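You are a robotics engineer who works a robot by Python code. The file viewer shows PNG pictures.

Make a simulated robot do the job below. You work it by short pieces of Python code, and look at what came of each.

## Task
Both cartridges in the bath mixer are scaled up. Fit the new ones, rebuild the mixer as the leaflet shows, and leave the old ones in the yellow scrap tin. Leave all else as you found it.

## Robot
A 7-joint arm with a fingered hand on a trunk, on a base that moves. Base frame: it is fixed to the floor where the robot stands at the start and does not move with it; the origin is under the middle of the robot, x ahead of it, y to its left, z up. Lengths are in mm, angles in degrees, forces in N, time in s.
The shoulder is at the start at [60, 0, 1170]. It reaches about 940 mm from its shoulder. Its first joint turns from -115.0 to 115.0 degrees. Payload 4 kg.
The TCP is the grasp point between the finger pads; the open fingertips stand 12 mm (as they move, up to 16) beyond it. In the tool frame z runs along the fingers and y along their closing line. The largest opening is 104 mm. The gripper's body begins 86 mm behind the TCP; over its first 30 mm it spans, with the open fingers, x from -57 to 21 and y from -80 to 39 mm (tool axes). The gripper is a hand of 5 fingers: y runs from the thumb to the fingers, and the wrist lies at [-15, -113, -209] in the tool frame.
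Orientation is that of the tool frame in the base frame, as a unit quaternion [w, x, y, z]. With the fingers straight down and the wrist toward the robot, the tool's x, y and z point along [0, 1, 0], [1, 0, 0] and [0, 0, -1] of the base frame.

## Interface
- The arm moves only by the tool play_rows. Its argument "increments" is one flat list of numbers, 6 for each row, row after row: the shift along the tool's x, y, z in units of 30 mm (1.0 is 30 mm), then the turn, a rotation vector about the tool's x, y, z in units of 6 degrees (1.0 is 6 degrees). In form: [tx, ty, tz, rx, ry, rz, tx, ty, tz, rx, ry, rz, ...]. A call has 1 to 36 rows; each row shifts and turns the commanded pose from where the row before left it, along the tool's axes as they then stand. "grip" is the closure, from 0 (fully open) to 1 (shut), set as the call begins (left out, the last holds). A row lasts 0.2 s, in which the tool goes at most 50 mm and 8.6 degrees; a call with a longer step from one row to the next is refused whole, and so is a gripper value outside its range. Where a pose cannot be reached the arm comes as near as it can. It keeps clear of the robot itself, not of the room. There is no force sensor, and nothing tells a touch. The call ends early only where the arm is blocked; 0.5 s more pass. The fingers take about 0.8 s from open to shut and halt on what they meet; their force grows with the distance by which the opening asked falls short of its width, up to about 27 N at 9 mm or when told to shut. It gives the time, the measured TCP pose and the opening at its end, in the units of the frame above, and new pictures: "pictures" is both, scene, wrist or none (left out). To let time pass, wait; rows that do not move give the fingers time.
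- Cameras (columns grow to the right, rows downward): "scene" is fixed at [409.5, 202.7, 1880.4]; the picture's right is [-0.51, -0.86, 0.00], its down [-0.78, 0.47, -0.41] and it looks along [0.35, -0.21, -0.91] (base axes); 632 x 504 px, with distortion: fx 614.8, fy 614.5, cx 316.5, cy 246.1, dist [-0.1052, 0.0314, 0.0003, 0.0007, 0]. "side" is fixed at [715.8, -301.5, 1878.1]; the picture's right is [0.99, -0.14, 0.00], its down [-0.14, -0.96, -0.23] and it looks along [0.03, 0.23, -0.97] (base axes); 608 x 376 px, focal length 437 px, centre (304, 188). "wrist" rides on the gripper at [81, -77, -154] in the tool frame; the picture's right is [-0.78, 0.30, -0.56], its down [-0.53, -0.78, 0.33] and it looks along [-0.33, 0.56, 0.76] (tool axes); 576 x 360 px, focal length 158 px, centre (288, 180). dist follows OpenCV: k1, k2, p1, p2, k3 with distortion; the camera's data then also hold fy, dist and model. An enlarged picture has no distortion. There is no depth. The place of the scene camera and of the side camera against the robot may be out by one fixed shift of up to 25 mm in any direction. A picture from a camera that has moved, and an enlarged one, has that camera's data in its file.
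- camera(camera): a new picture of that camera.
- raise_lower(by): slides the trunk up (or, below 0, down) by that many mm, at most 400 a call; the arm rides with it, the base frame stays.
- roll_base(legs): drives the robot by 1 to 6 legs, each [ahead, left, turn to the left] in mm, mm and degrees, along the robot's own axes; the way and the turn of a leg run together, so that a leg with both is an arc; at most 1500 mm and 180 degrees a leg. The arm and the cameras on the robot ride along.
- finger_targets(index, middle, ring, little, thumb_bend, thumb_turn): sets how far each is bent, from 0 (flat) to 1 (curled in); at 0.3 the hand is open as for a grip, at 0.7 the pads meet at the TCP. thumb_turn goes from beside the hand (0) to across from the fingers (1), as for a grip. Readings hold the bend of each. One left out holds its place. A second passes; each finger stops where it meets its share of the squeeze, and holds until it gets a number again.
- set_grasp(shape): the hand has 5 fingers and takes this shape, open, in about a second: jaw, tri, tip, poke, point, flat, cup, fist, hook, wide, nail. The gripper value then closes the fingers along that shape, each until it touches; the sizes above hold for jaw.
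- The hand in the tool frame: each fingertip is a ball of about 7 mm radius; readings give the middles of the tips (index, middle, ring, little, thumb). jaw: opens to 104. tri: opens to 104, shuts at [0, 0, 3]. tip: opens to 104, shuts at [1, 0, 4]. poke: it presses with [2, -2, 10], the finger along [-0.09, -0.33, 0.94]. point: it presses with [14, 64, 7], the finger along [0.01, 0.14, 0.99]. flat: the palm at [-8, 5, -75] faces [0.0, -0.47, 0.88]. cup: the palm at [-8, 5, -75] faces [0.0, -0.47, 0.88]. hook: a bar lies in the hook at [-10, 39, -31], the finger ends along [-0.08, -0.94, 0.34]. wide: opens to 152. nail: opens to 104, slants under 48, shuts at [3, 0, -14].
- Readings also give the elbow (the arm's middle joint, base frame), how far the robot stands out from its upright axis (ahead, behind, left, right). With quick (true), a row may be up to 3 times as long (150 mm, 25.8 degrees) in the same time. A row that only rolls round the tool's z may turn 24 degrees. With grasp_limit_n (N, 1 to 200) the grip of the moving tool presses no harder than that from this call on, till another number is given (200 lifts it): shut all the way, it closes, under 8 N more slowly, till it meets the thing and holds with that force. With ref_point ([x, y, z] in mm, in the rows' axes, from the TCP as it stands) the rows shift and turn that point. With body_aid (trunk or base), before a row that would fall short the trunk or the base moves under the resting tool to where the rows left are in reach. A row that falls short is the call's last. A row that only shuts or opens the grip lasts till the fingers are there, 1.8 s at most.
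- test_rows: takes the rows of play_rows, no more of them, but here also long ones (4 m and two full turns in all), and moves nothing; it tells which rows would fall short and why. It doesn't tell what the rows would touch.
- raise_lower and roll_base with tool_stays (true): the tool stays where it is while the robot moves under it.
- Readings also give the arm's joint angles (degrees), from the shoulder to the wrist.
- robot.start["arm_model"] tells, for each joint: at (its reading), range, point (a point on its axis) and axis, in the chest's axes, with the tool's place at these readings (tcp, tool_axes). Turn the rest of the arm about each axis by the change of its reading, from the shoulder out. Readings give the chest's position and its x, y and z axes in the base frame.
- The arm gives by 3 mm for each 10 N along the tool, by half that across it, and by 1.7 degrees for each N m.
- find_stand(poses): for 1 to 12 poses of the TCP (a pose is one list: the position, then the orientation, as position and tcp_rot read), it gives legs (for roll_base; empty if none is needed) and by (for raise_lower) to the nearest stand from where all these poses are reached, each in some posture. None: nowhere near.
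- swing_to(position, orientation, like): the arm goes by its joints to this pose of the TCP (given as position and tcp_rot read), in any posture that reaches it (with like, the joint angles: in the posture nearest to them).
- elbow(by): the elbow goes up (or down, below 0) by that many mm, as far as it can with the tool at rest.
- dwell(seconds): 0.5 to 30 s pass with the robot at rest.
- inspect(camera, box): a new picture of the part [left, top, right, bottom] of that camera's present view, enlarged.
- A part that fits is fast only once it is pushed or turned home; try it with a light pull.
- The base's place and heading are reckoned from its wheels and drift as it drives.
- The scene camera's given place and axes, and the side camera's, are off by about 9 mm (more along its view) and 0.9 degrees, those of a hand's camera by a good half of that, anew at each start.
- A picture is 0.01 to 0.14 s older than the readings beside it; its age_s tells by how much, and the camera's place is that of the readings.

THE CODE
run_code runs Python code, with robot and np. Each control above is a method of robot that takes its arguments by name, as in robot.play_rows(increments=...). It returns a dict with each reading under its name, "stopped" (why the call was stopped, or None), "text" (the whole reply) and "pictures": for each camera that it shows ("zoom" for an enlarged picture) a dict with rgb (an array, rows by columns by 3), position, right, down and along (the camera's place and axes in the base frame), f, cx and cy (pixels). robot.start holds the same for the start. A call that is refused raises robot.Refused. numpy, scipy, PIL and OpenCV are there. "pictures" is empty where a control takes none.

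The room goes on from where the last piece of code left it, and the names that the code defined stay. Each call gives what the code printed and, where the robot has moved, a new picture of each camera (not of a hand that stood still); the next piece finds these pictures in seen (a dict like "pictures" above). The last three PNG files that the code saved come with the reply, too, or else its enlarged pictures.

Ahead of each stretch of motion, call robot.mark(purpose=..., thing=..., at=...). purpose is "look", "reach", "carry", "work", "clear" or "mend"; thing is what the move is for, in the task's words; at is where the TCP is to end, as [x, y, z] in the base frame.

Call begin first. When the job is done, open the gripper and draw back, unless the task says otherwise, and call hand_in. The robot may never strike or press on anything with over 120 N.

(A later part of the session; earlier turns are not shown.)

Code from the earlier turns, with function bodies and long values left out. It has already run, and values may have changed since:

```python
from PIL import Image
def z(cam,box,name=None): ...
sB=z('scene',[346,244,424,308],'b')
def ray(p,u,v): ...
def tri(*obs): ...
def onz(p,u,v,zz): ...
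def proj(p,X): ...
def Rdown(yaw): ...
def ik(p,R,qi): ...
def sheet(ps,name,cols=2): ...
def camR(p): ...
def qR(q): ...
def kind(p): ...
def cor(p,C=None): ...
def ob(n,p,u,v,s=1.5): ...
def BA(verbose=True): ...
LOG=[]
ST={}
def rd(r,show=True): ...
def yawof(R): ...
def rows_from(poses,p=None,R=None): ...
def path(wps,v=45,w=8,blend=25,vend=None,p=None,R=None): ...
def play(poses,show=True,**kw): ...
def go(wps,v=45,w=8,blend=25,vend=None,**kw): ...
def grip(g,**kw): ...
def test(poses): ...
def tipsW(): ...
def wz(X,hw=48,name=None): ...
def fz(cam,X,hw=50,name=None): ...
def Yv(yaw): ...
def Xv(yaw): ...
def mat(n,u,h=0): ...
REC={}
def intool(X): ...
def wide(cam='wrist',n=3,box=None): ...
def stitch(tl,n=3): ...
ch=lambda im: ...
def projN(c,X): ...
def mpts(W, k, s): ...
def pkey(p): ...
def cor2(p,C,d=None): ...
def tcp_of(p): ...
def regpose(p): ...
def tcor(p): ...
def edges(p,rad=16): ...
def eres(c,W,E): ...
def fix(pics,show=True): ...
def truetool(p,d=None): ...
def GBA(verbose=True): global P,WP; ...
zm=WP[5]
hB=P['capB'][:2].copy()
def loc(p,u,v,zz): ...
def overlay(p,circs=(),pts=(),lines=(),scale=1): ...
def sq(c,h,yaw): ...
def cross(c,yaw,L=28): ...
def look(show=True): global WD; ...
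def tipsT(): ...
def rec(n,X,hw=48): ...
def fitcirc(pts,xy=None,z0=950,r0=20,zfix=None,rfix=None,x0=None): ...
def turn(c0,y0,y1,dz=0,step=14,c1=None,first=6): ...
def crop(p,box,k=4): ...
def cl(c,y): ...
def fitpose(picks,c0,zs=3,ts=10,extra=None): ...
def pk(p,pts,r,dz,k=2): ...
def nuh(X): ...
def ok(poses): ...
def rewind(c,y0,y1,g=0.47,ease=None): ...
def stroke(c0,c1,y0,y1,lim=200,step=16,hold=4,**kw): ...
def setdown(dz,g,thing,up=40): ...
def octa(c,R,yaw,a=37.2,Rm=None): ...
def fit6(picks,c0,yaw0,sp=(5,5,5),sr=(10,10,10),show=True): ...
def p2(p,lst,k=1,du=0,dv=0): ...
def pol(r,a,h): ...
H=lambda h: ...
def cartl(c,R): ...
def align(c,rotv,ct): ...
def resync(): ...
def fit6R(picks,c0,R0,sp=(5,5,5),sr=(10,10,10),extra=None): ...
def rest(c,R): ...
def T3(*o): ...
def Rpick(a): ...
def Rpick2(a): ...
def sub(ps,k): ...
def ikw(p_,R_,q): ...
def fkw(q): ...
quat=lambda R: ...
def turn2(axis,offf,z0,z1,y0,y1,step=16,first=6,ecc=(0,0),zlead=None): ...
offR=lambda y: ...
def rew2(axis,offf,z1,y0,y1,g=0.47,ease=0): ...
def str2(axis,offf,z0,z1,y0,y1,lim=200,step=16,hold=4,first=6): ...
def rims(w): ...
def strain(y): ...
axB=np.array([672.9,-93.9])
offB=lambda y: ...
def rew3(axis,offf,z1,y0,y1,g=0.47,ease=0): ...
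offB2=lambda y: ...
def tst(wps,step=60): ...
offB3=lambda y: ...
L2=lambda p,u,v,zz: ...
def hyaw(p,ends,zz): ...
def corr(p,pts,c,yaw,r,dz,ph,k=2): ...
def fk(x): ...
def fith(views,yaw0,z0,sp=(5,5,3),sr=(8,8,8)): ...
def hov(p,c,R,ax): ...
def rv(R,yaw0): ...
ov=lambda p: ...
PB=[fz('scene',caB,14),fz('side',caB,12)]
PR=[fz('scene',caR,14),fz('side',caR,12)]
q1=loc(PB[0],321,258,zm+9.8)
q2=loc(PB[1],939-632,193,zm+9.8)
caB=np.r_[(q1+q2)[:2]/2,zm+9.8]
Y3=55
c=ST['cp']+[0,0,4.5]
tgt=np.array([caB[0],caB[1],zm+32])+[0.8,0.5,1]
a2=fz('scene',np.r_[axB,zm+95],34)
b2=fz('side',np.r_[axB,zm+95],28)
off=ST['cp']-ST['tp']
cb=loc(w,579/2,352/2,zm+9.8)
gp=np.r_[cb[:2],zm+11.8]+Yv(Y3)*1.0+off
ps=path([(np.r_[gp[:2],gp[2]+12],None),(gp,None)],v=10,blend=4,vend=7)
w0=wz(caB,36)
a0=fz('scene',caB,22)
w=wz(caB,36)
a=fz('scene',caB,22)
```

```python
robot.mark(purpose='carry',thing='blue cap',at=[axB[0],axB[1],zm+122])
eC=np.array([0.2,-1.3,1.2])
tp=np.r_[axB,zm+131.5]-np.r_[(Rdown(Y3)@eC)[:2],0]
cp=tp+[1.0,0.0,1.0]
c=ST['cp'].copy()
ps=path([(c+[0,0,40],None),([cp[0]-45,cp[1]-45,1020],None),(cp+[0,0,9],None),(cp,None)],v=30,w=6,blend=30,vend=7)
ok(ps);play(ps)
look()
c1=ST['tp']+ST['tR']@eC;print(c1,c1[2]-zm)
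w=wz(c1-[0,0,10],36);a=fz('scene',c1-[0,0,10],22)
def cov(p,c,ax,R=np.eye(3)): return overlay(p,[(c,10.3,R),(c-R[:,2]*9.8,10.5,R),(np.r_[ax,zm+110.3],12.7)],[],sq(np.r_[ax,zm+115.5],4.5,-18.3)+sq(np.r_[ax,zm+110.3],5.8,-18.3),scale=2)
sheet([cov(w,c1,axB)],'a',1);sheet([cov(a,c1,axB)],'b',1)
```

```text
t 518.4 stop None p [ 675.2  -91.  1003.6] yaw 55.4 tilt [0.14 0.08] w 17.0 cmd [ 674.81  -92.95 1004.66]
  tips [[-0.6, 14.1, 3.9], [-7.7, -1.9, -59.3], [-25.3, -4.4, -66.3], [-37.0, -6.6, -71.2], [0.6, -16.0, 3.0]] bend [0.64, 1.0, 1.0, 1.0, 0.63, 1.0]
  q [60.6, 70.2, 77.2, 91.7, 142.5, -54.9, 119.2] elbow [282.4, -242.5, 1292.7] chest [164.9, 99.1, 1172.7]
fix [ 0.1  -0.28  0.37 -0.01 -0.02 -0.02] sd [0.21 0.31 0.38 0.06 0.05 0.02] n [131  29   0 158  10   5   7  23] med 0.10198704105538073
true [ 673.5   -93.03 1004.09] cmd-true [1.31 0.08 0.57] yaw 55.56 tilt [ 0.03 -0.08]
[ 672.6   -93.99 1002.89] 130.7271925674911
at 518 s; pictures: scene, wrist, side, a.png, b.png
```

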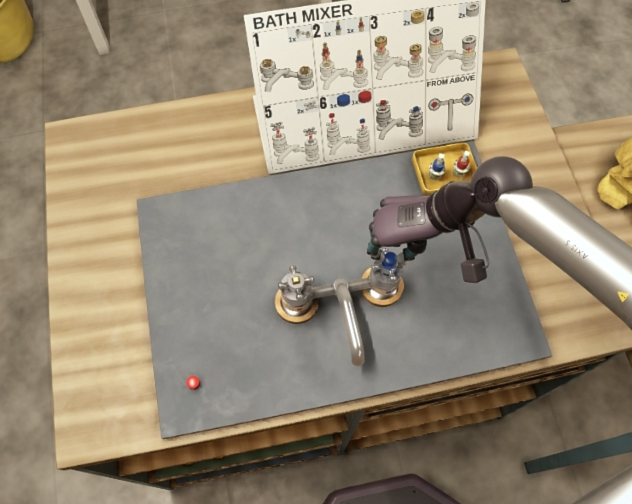

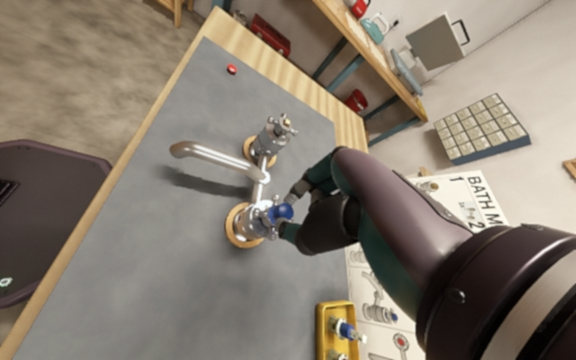

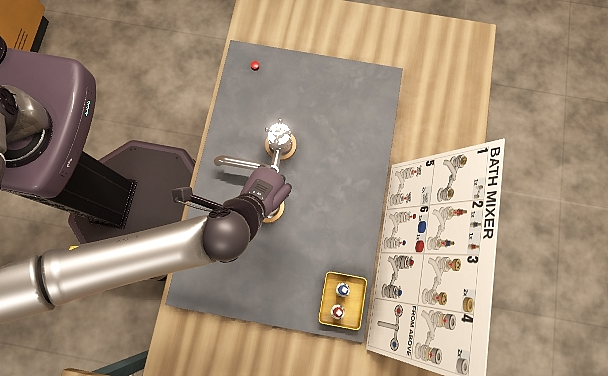

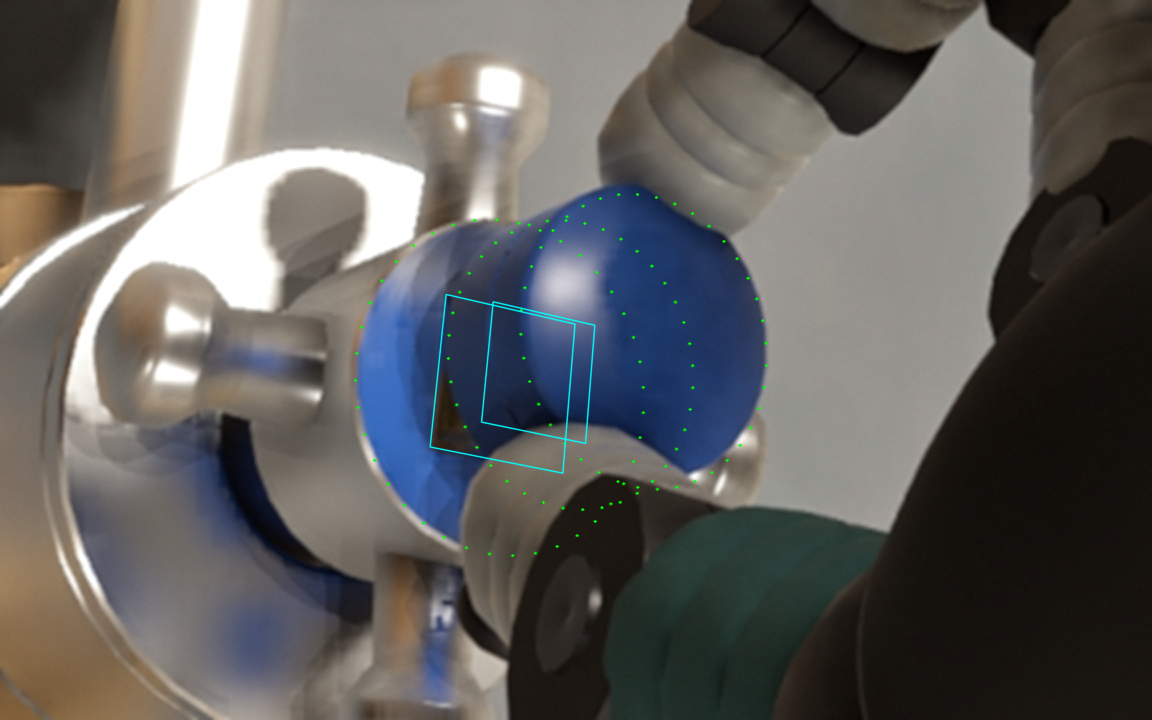

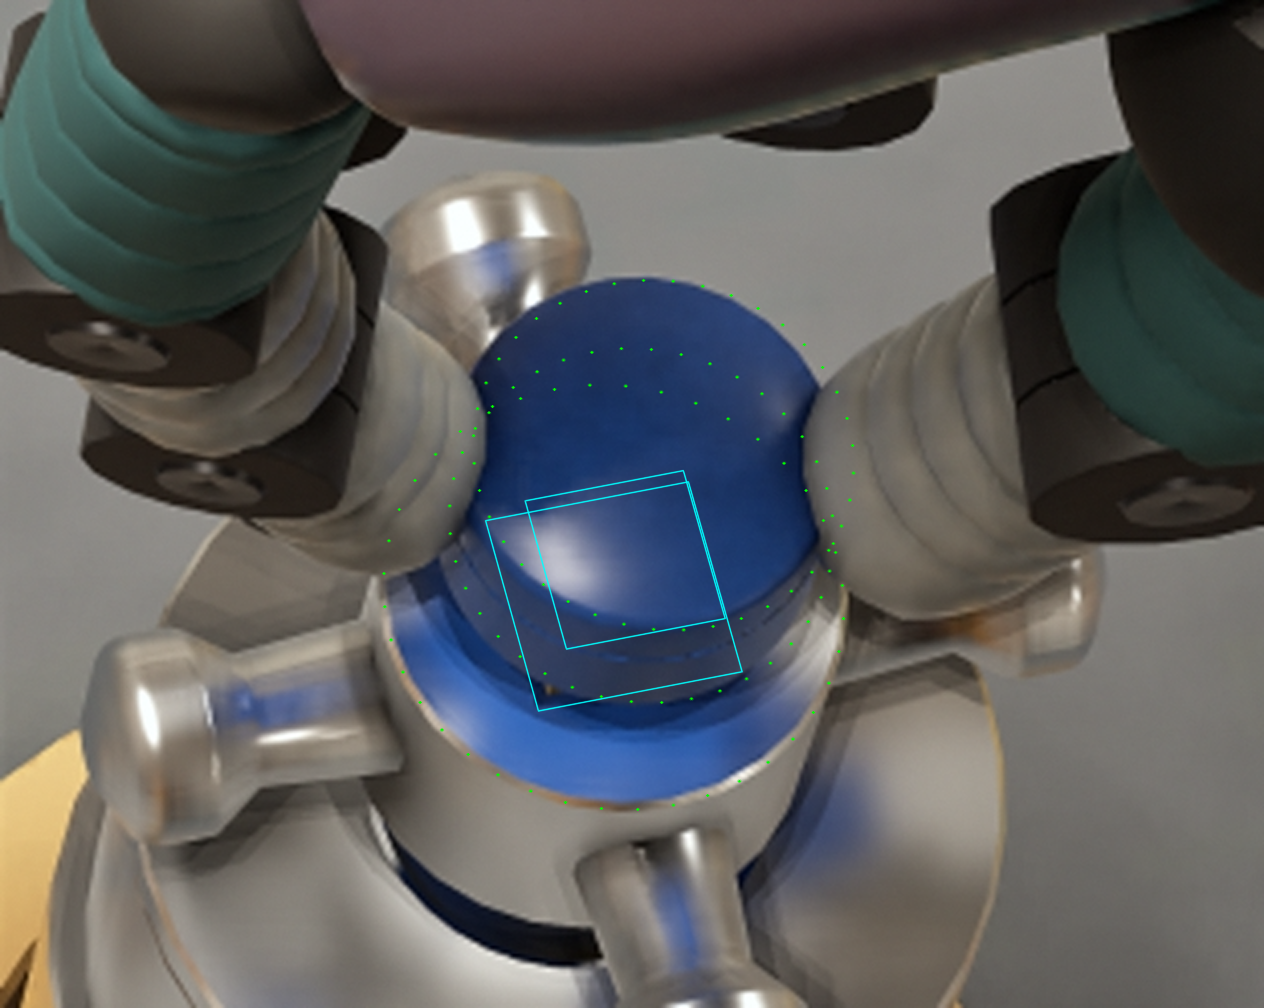

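```python
c=ST['cp']+[0,-0.5,0]
ps=[(c-[0,0,d],ST['cR']) for d in (2.5,5,7.5,9.5,11,11)];ok(ps);play(ps,grip=1.0,grasp_limit_n=10)
look()
eC=np.array([0.2,-0.7,1.2])
c1=ST['tp']+ST['tR']@eC;print(c1,c1[2]-zm)
cs_=np.r_[axB,zm+120.2]
w=wz(cs_-[0,0,6],36);a=fz('scene',cs_-[0,0,6],22)
sheet([cov(w,cs_,axB)],'a',1);sheet([cov(a,cs_,axB)],'b',1)
```

```text
t 519.8 stop None p [675.  -92.7 994. ] yaw 55.4 tilt [ 0.11 -0.03] w 16.9 cmd [674.81 -93.45 993.66]
  tips [[-0.6, 14.1, 3.9], [-7.7, -1.9, -59.3], [-25.3, -4.4, -66.3], [-37.0, -6.6, -71.2], [0.6, -16.0, 3.0]] bend [0.64, 1.0, 1.0, 1.0, 0.63, 1.0]
  q [60.4, 71.0, 76.3, 91.8, 141.9, -54.1, 118.7] elbow [285.6, -245.3, 1287.4] chest [164.7, 99.2, 1172.8]
fix [-0.28 -0.84 -0.22  0.07  0.01 -0.01] sd [0.2  0.28 0.36 0.05 0.05 0.02] n [129  38   0 157  10   5   5  23] med 0.10753768526069897
true [673.55 -93.88 994.24] cmd-true [ 1.26  0.43 -0.58] yaw 55.55 tilt [ 0.03 -0.13]
[672.99 -94.34 993.04] 120.87540342835803
at 520 s; pictures: scene, wrist, side, a.png, b.png
```

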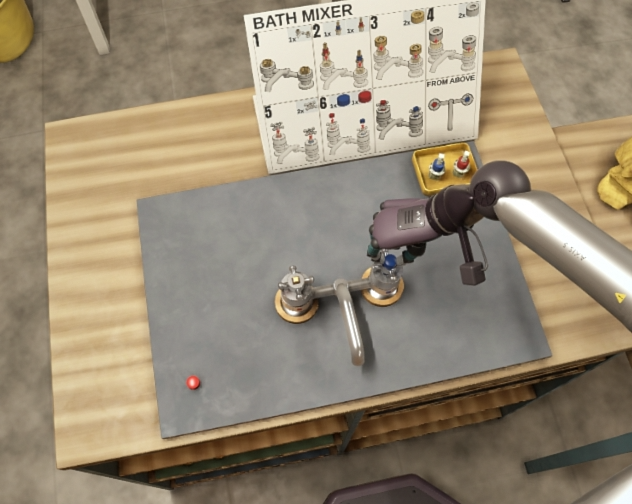

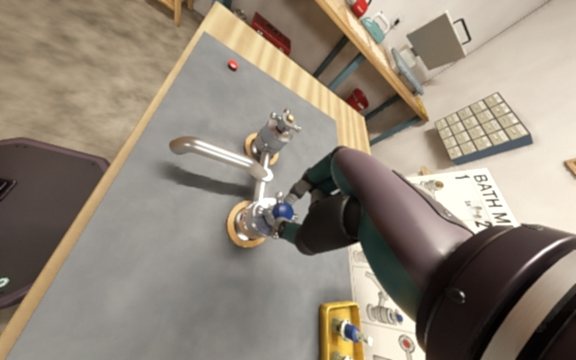

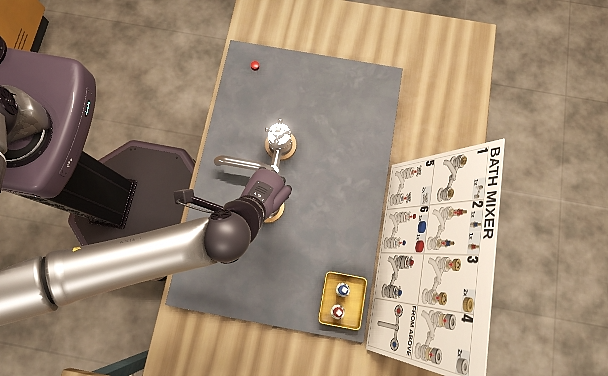

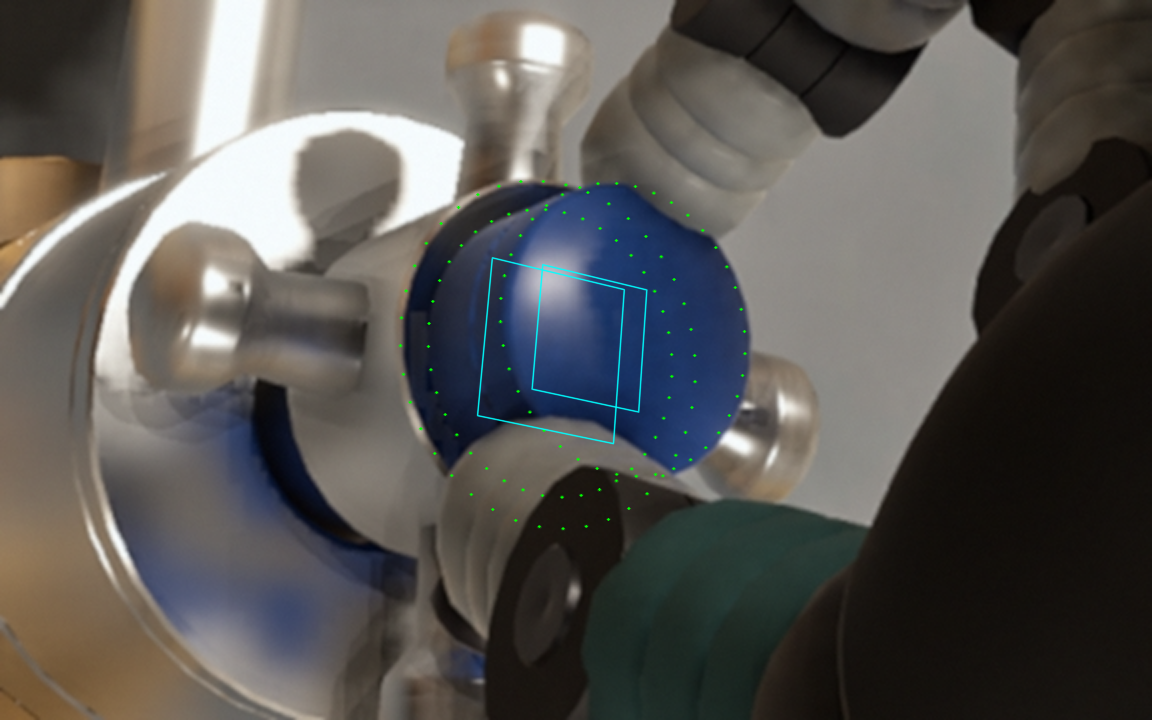

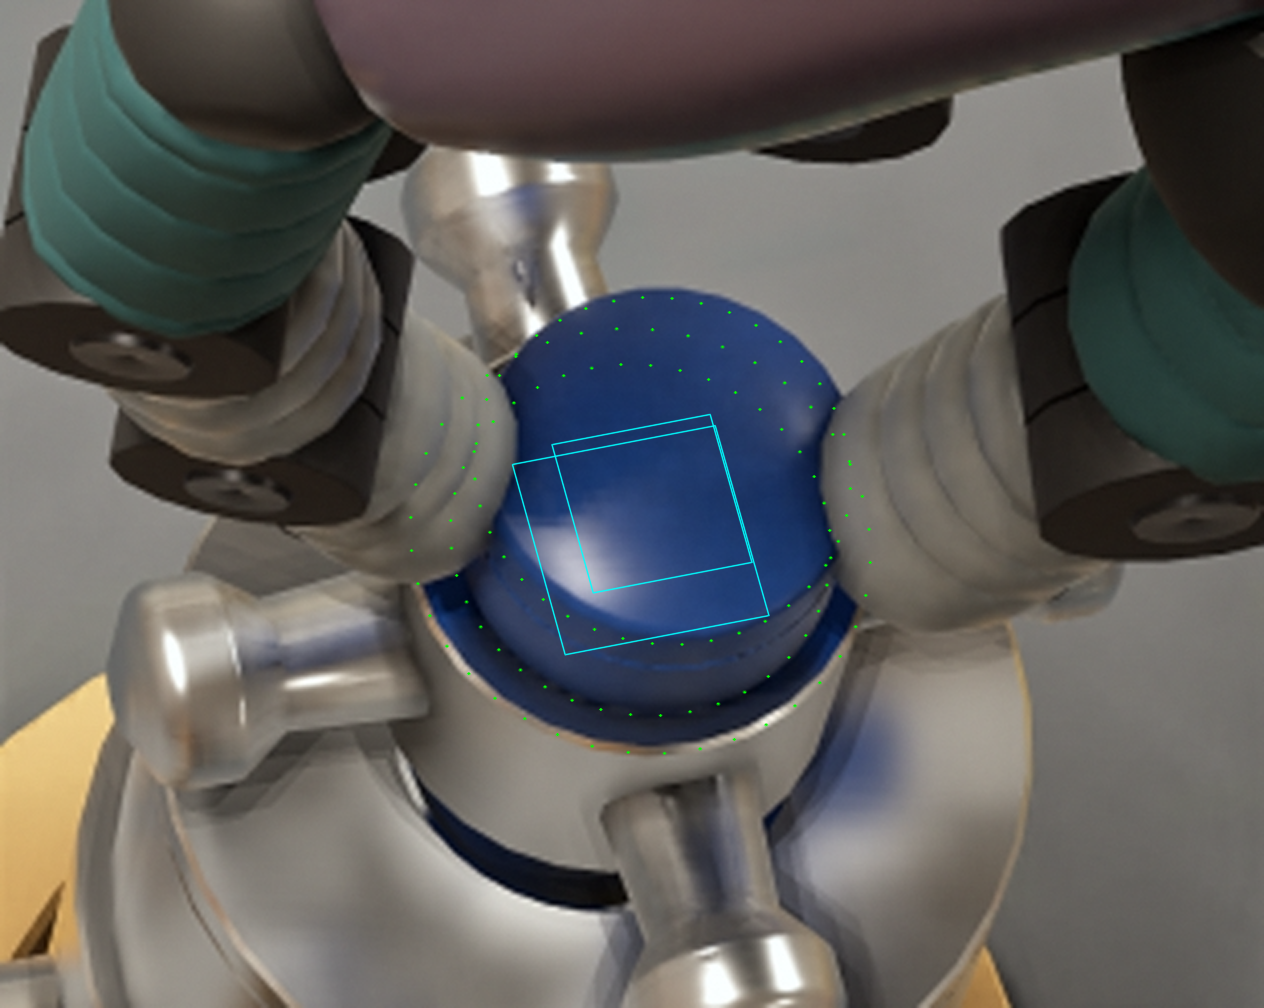

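```python
robot.mark(purpose='work',thing='blue cap',at=[673.5,-93.8,993.3])
c=ST['cp'].copy()
play([(c-[0,0,d],ST['cR']) for d in (0.5,2,3.6,3.6,3.6)],grip=1.0,grasp_limit_n=14)
look()
c1=ST['tp']+ST['tR']@eC;print(c1,c1[2]-zm)
w2=wz(cs_-[0,0,6],36);a2=fz('scene',cs_-[0,0,6],22)
sheet([cov(w2,cs_,axB)],'a',1);sheet([cov(a2,cs_,axB)],'b',1)
```

```text
t 520.8 stop None p [675.4 -91.4 993.4] yaw 55.3 tilt [ 0.11 -0.03] w 15.8 cmd [674.81 -93.45 990.06]
  tips [[-0.3, 12.7, 4.5], [-7.7, -1.9, -59.3], [-25.3, -4.4, -66.3], [-37.0, -6.6, -71.2], [0.6, -16.0, 3.0]] bend [0.65, 1.0, 1.0, 1.0, 0.64, 1.0]
  q [60.2, 71.2, 76.2, 91.6, 141.9, -53.9, 118.7] elbow [284.5, -246.5, 1284.8] chest [164.5, 99.6, 1172.4]
fix [-0.97 -0.78  0.29  0.06  0.08 -0.07] sd [0.2  0.29 0.36 0.05 0.05 0.02] n [130  37   0 157   9   5   5  23] med 0.10552414195455401
true [674.18 -93.51 993.38] cmd-true [ 0.63  0.06 -3.31] yaw 55.49 tilt [ 0.02 -0.18]
[673.63 -93.97 992.18] 120.01283257592092
at 521 s; pictures: scene, wrist, side, a.png, b.png
```

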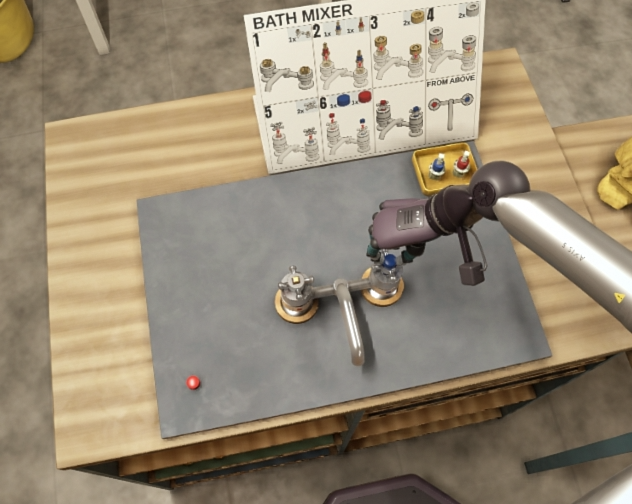

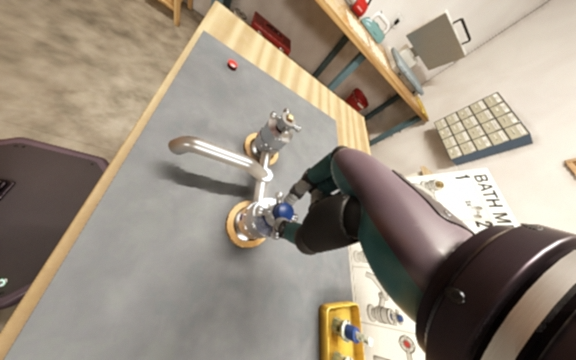

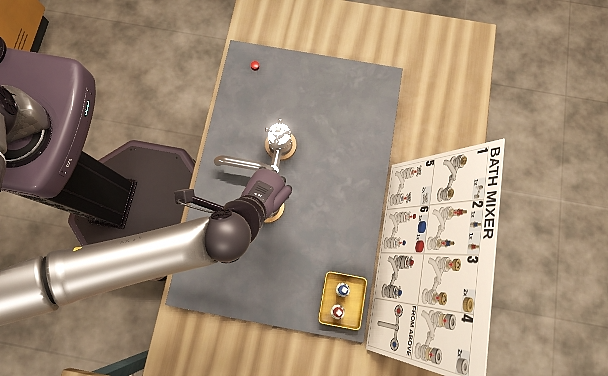

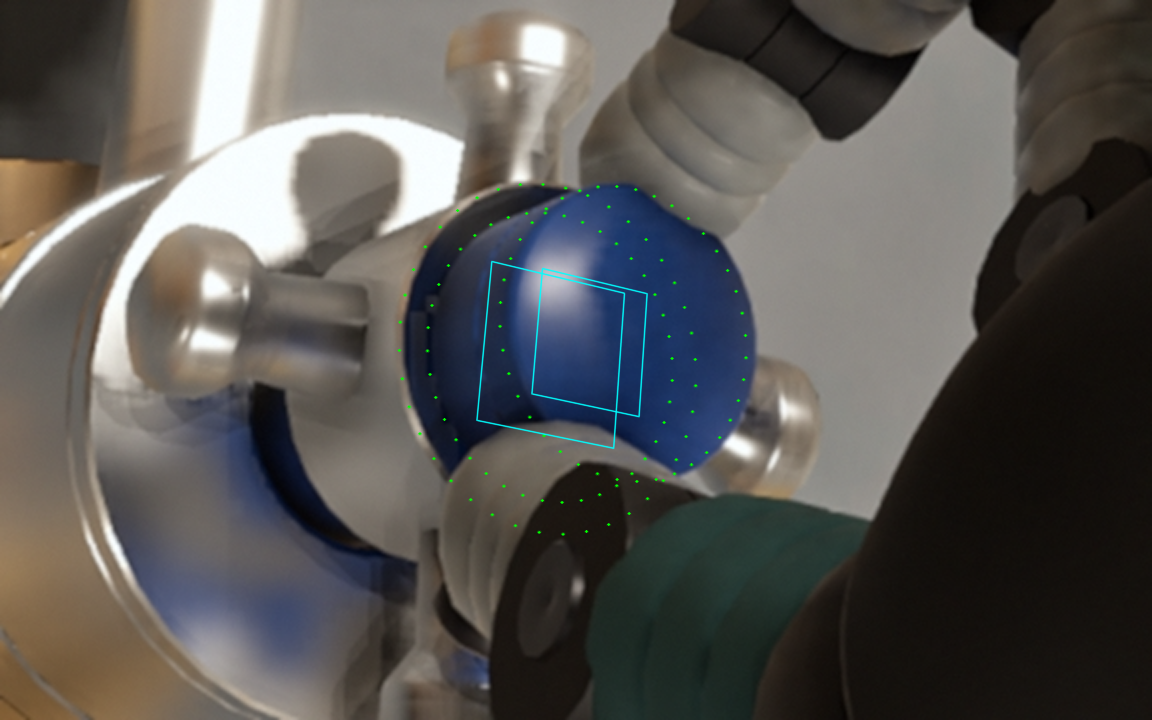

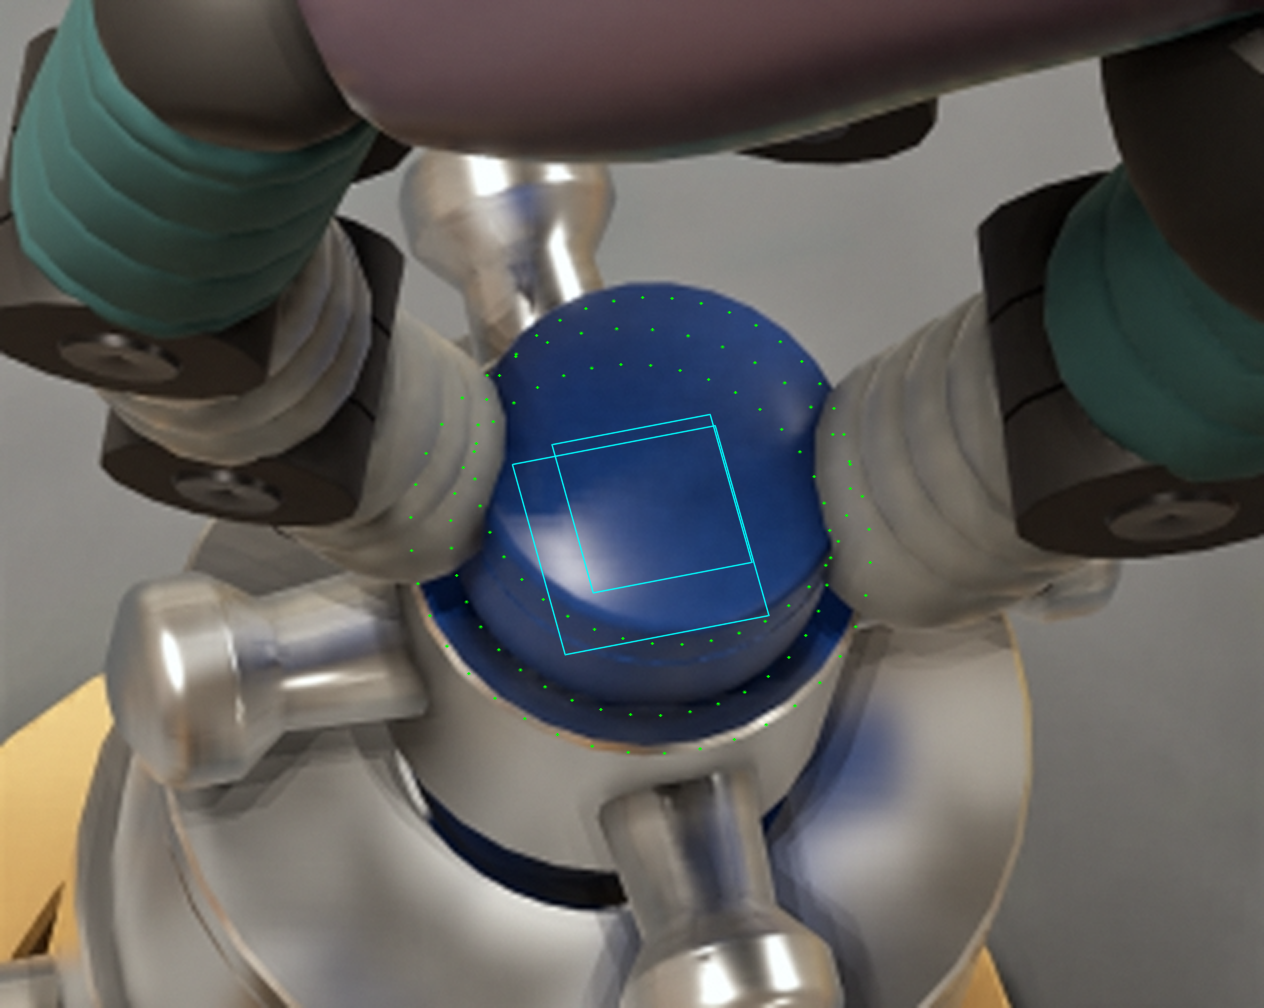

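```python
sheet([overlay(sB,[(np.r_[hB[:2],zm+120.2],10.3),(np.r_[hB[:2],zm+110.4],10.5),(np.r_[hB[:2],zm+110.3],12.7)],scale=4)],'t',1)
im=Image.open('t.png');im.crop((900,130,1900,1130)).save('a.png')
sheet([crop(REC['capB']['w'],[130,40,420,260],4)],'b',1)
sheet([crop(w2,[150,50,440,270],4)],'c',1)
import os;os.remove('t.png')
```

```text
at 521 s; pictures: a.png, b.png, c.png
```

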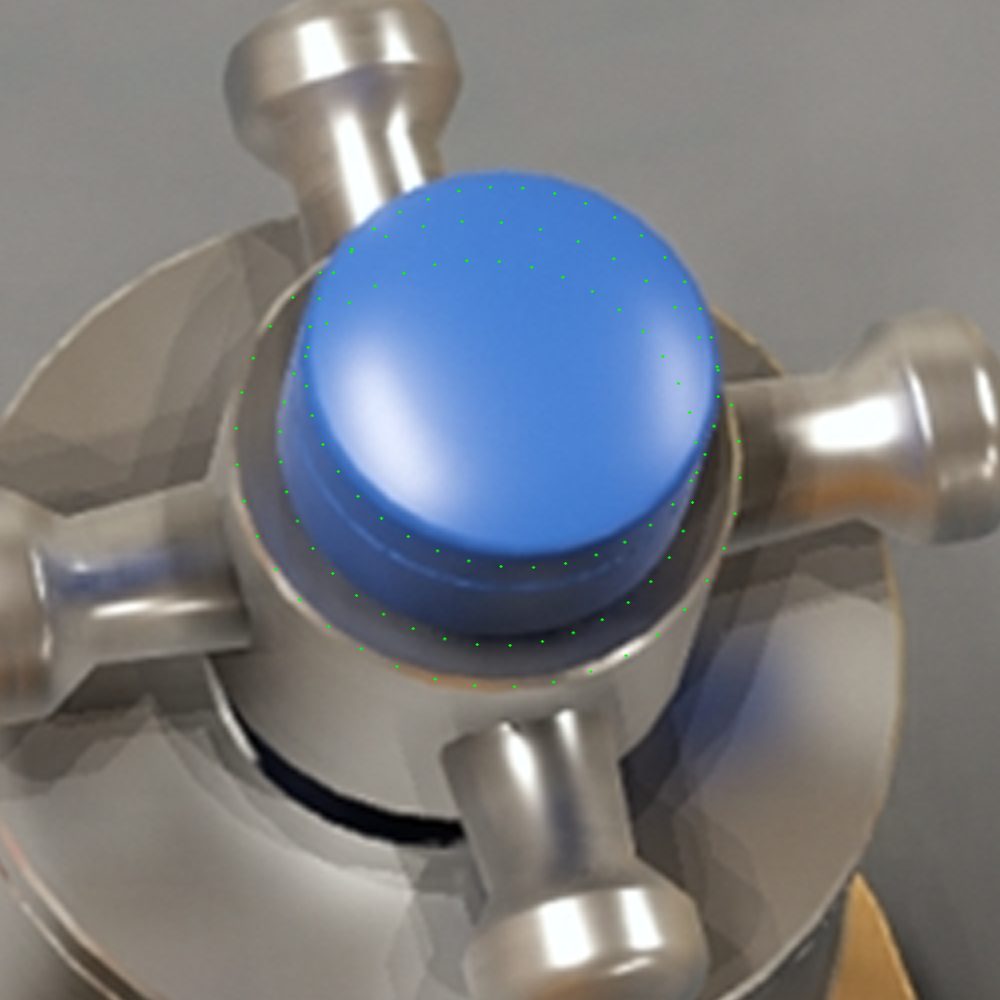

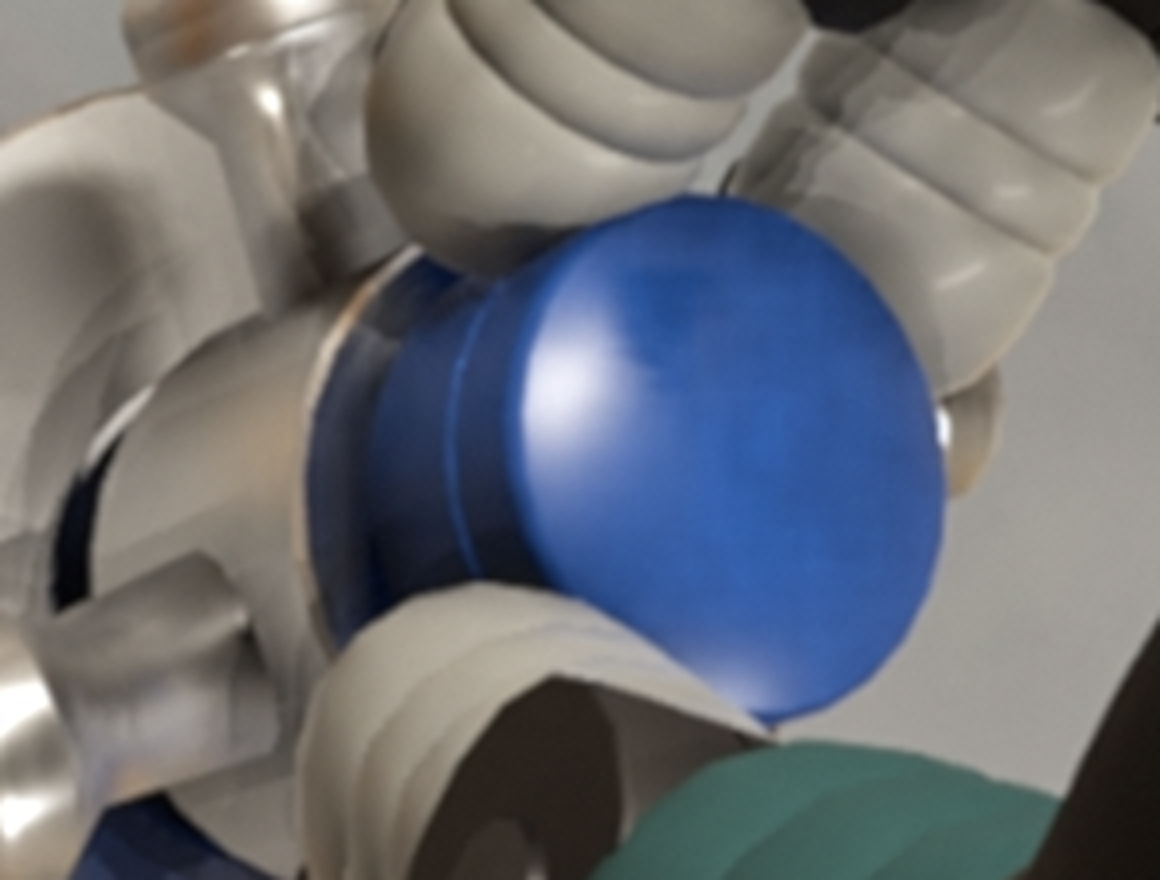

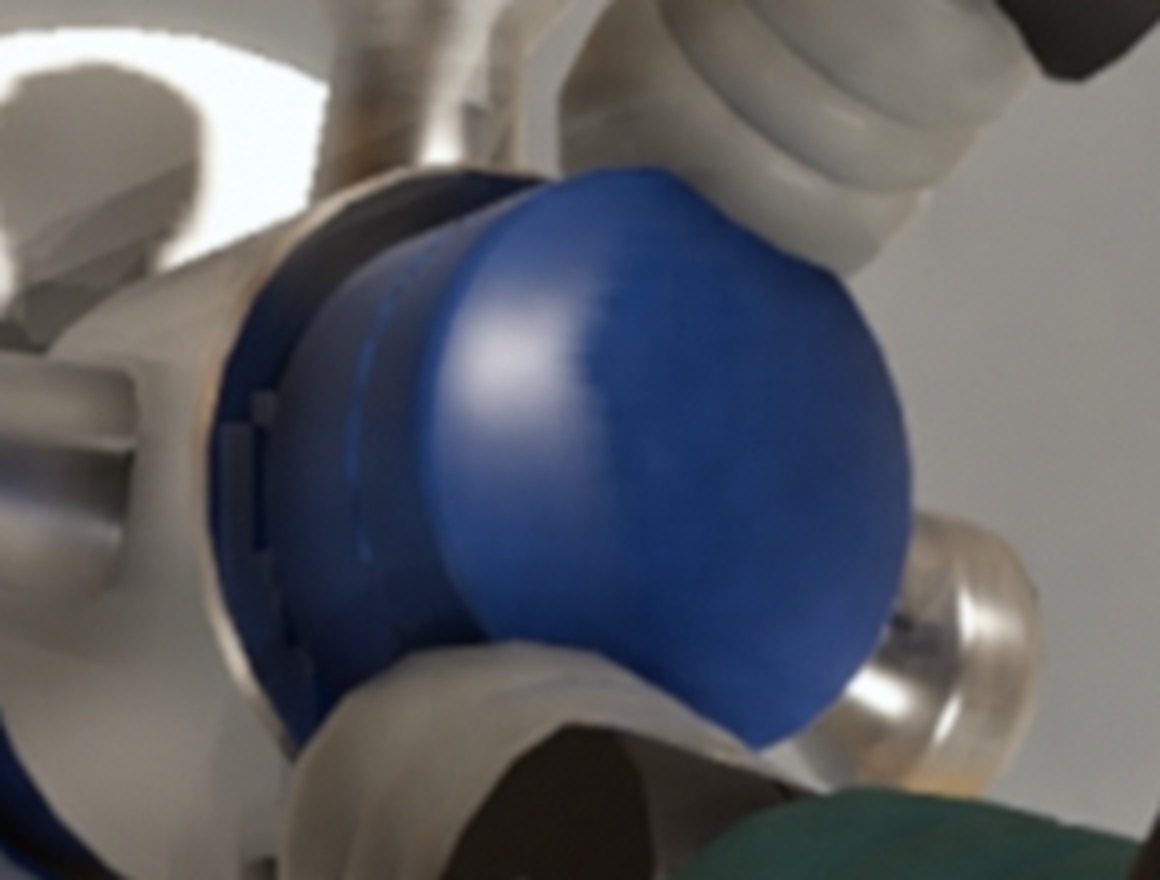

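```python
c=ST['cp'].copy()
play([(c+[0,0,d],ST['cR']) for d in (2.8,5.4,5.4,5.4)],grip=1.0,grasp_limit_n=10)
look()
c1=ST['tp']+ST['tR']@eC;print(c1,c1[2]-zm)
w3=wz(cs_-[0,0,6],36);a3=fz('scene',cs_-[0,0,6],22)
sheet([cov(w3,cs_,axB)],'a',1);sheet([cov(a3,cs_,axB)],'b',1)
```

```text
t 522.0 stop None p [674.6 -92.1 994.1] yaw 55.4 tilt [0.03 0.11] w 15.0 cmd [674.81 -93.45 995.46]
  tips [[-0.5, 13.8, 4.7], [-7.7, -1.9, -59.3], [-25.3, -4.4, -66.3], [-37.0, -6.6, -71.2], [0.6, -16.0, 3.0]] bend [0.64, 1.0, 1.0, 1.0, 0.63, 1.0]
  q [60.3, 71.0, 76.4, 91.7, 142.1, -54.3, 118.7] elbow [286.8, -244.7, 1286.9] chest [164.9, 99.2, 1171.8]
fix [-0.41 -1.39 -0.02  0.    0.05 -0.07] sd [0.2  0.3  0.36 0.05 0.05 0.02] n [130  37   0 157  10   5   5  23] med 0.10029472653685553
true [673.73 -93.57 995.42] cmd-true [1.08 0.12 0.04] yaw 55.59 tilt [ 0.05 -0.07]
[673.17 -94.03 994.22] 122.05809000323859
at 522 s; pictures: scene, wrist, side, a.png, b.png
```

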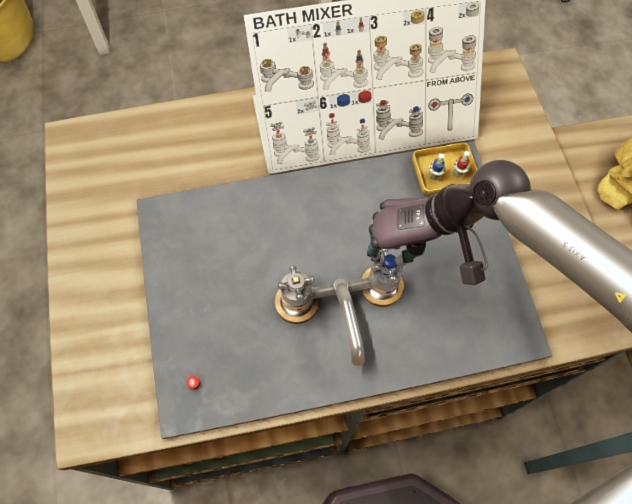

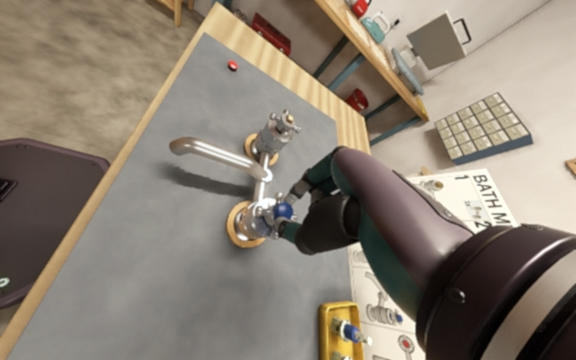

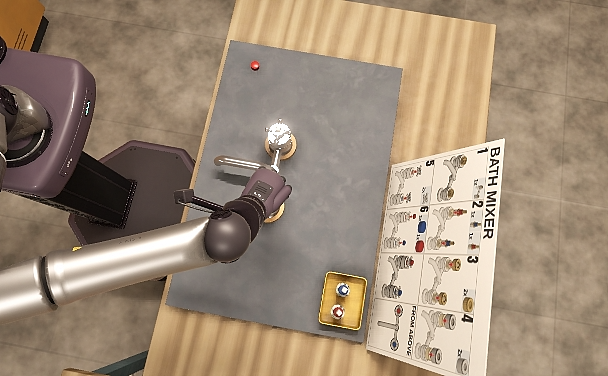

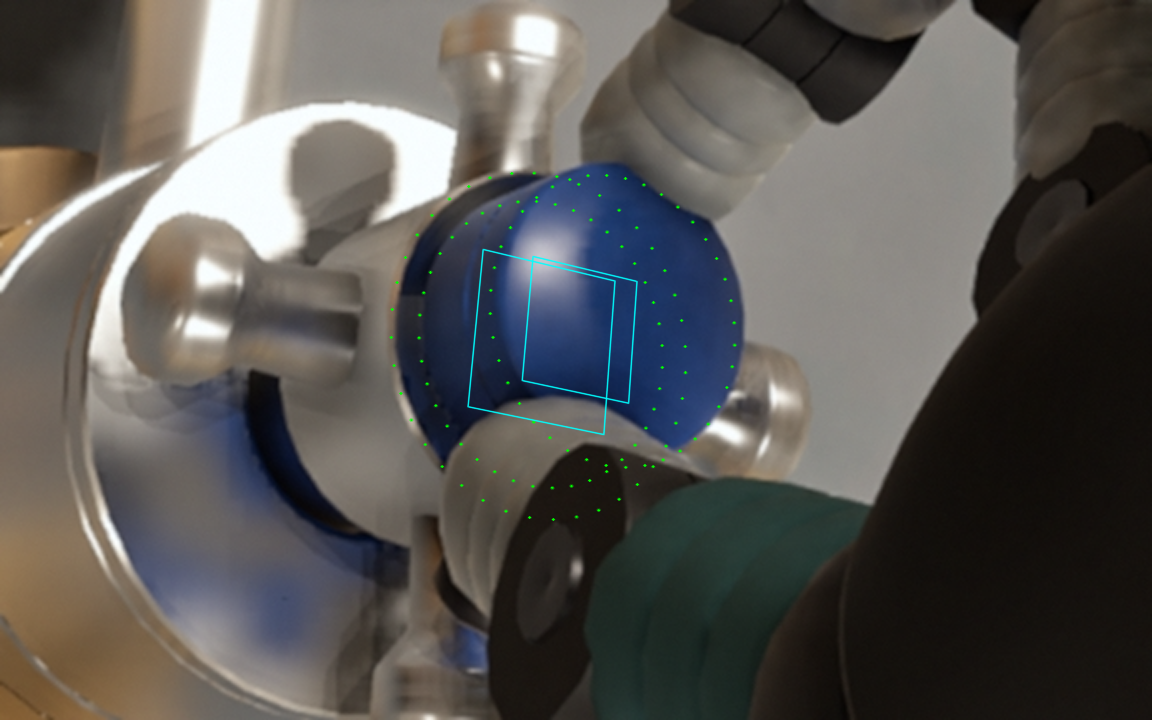

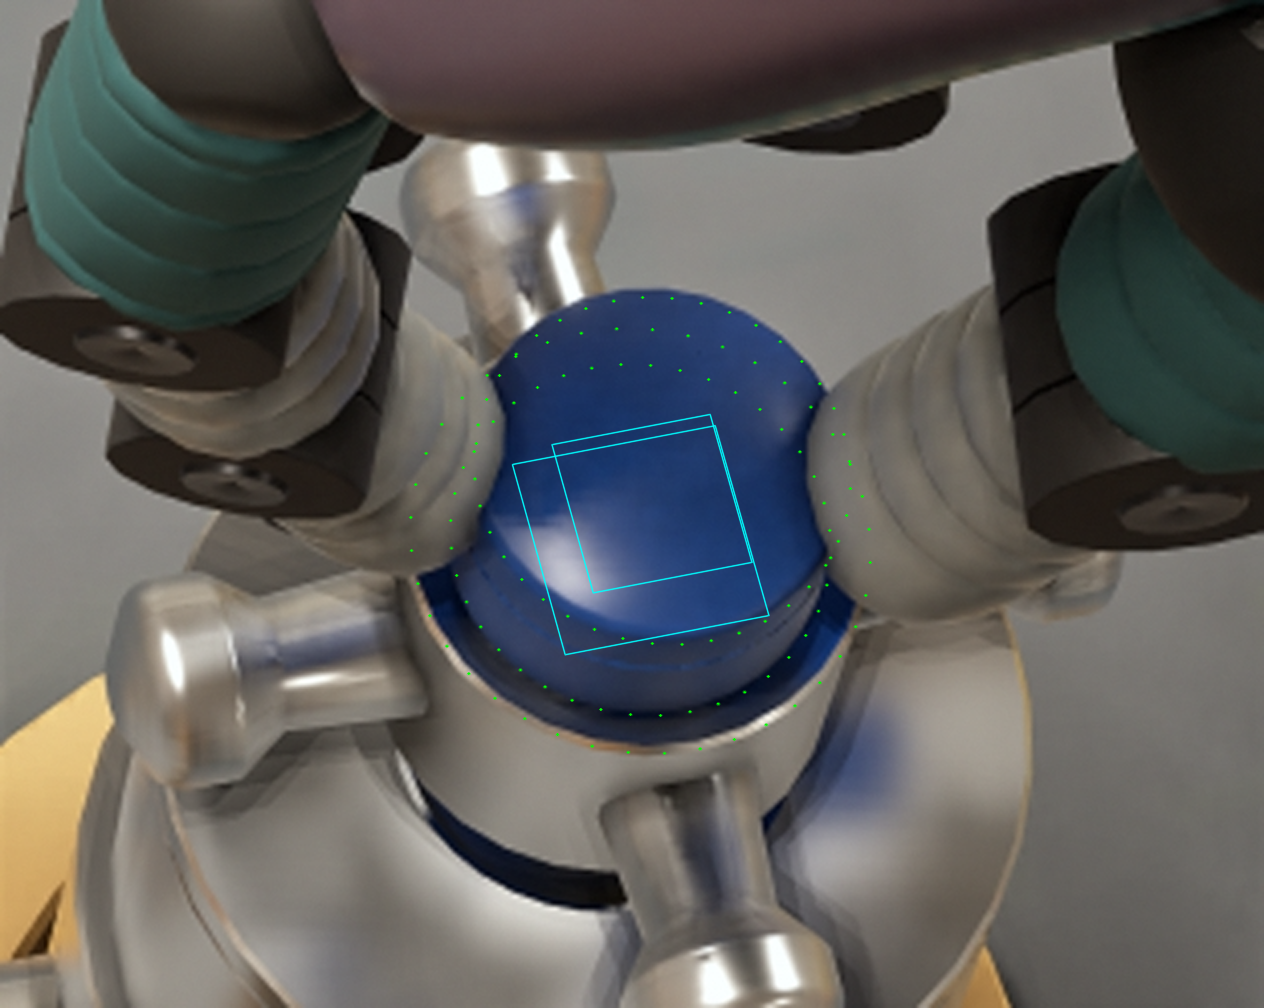

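```python
def arcpts(p,c,r,angs,col):
    im=p['rgb'].astype(float);m=(im[...,2]-im[...,0])/(im.sum(2)+30) if col=='b' else (im[...,0]-im[...,2])/(im.sum(2)+30)
    from scipy.ndimage import map_coordinates
    u0=proj(tcor(p),c);out=[]
    for an in angs:
        d=np.array([np.cos(np.radians(an)),-np.sin(np.radians(an))]);t=np.arange(40,140,.25)
        v=map_coordinates(m,[u0[1]-.5+d[1]*t,u0[0]-.5+d[0]*t],order=1);th=(np.median(v[:40])+v[-1])/2
        i=np.argmax(v<th);out.append(tuple(u0-.5+d*t[i]))
    return out
def capfit(w,a,c0,col,aw=range(-25,35,6),as_=range(40,125,7)):
    P=[(w,u,v,10.4,0) for u,v in arcpts(w,c0,10.3,aw,col)]+[(a,u,v,10.4,0) for u,v in arcpts(a,c0,10.3,as_,col)]
    return fitpose(P,c0,zs=10,ts=.1)[0]
for ww_,aa_ in((w,a),(w2,a2),(w3,a3)): capfit(ww_,aa_,cs_,'b')
```

```text
centre [672.65 -94.44 992.81] h 120.6 in tool [ 0.39 -1.33  2.61] tilt [ 0. -0.] axis in tool (deg) [-0.03  0.08] sd [0.2  0.12 0.31 0.1  0.1 ] res [-0.15 -0.11 -0.14 -0.09  0.02 -0.01  0.01 -0.01  0.15  0.09 -0.07 -0.01
  0.    0.03  0.06  0.07  0.12  0.08  0.11  0.15  0.12 -0.47  0.07]
centre [673.12 -94.22 992.82] h 120.7 in tool [ 0.13 -0.88  2.6 ] tilt [ 0. -0.] axis in tool (deg) [-0.03  0.08] sd [0.21 0.12 0.32 0.1  0.1 ] res [-0.15 -0.14 -0.04 -0.04 -0.   -0.05  0.1   0.01 -0.02  0.13 -0.1  -0.01
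 -0.03  0.05  0.06  0.1   0.09  0.09  0.07  0.18  0.08 -0.43  0.07]
centre [672.82 -93.63 993.37] h 121.2 in tool [ 0.72 -0.56  2.05] tilt [ 0. -0.] axis in tool (deg) [-0.03  0.08] sd [0.22 0.12 0.34 0.1  0.1 ] res [-0.08 -0.15 -0.02 -0.06  0.01 -0.   -0.01  0.08  0.03  0.04 -0.08 -0.
 -0.02  0.05  0.01  0.1   0.04  0.1   0.05  0.18  0.07 -0.37  0.05]
at 522 s; pictures: none, as the robot has not moved
```

```python
for l in LOG:
    if l['time_s']<48: print(l['time_s'],l['position'],l['width'],l['shape'],np.array(l['fingertips'])[[0,1,4]].tolist())
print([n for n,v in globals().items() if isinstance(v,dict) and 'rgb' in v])
lf=robot.inspect(camera='scene',box=[318,84,428,170])['pictures']['zoom']
sheet([crop(lf,[0,0,632,504],2)],'a',1)
```

```text
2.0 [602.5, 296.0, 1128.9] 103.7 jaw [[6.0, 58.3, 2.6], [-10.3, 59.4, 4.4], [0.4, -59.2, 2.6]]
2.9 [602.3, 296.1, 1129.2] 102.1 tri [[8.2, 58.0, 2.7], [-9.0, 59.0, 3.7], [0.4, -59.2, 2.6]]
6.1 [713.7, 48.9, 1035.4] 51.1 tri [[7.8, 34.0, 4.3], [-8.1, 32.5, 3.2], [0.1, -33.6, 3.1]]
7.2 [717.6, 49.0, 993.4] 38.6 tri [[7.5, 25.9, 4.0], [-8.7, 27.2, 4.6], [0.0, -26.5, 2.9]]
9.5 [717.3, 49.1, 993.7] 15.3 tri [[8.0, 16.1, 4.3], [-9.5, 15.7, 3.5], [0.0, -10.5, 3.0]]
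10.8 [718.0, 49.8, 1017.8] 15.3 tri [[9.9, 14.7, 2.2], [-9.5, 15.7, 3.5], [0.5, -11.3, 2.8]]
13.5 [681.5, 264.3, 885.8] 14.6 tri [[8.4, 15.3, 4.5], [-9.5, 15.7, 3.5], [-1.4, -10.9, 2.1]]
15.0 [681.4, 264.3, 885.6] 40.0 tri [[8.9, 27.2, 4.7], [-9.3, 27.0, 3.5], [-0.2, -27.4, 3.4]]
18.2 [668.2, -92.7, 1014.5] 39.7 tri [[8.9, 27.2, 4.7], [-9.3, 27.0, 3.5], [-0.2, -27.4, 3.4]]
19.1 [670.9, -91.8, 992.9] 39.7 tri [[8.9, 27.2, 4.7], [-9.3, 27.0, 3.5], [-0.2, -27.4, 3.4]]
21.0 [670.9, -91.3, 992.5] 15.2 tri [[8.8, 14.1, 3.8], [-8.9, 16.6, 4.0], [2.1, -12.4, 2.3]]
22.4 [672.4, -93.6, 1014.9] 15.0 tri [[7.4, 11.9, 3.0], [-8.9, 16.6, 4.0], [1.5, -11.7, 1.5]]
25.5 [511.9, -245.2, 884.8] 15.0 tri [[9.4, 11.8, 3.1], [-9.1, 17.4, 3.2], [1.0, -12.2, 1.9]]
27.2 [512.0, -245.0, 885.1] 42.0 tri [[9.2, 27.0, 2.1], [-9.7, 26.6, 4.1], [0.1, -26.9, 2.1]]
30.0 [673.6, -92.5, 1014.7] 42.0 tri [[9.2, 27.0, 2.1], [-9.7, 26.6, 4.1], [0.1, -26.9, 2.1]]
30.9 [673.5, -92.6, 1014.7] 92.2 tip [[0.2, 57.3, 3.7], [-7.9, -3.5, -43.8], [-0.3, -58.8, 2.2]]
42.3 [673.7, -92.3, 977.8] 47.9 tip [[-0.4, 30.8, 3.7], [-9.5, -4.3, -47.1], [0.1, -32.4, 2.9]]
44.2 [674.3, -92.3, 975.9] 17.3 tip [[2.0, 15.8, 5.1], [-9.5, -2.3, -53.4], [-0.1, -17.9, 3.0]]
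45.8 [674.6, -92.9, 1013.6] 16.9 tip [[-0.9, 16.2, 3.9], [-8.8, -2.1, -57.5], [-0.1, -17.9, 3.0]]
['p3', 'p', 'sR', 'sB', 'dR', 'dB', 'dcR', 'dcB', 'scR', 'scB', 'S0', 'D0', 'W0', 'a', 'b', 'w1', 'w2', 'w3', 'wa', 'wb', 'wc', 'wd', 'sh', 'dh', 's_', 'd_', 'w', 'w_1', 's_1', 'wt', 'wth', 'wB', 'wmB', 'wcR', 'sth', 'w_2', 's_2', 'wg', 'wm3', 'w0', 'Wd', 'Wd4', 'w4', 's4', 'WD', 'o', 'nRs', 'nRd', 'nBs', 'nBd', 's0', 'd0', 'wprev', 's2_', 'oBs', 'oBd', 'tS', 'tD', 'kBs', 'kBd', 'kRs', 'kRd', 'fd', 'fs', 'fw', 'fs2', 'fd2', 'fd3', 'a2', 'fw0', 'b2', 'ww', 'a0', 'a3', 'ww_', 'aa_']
at 522 s; pictures: a.png
```

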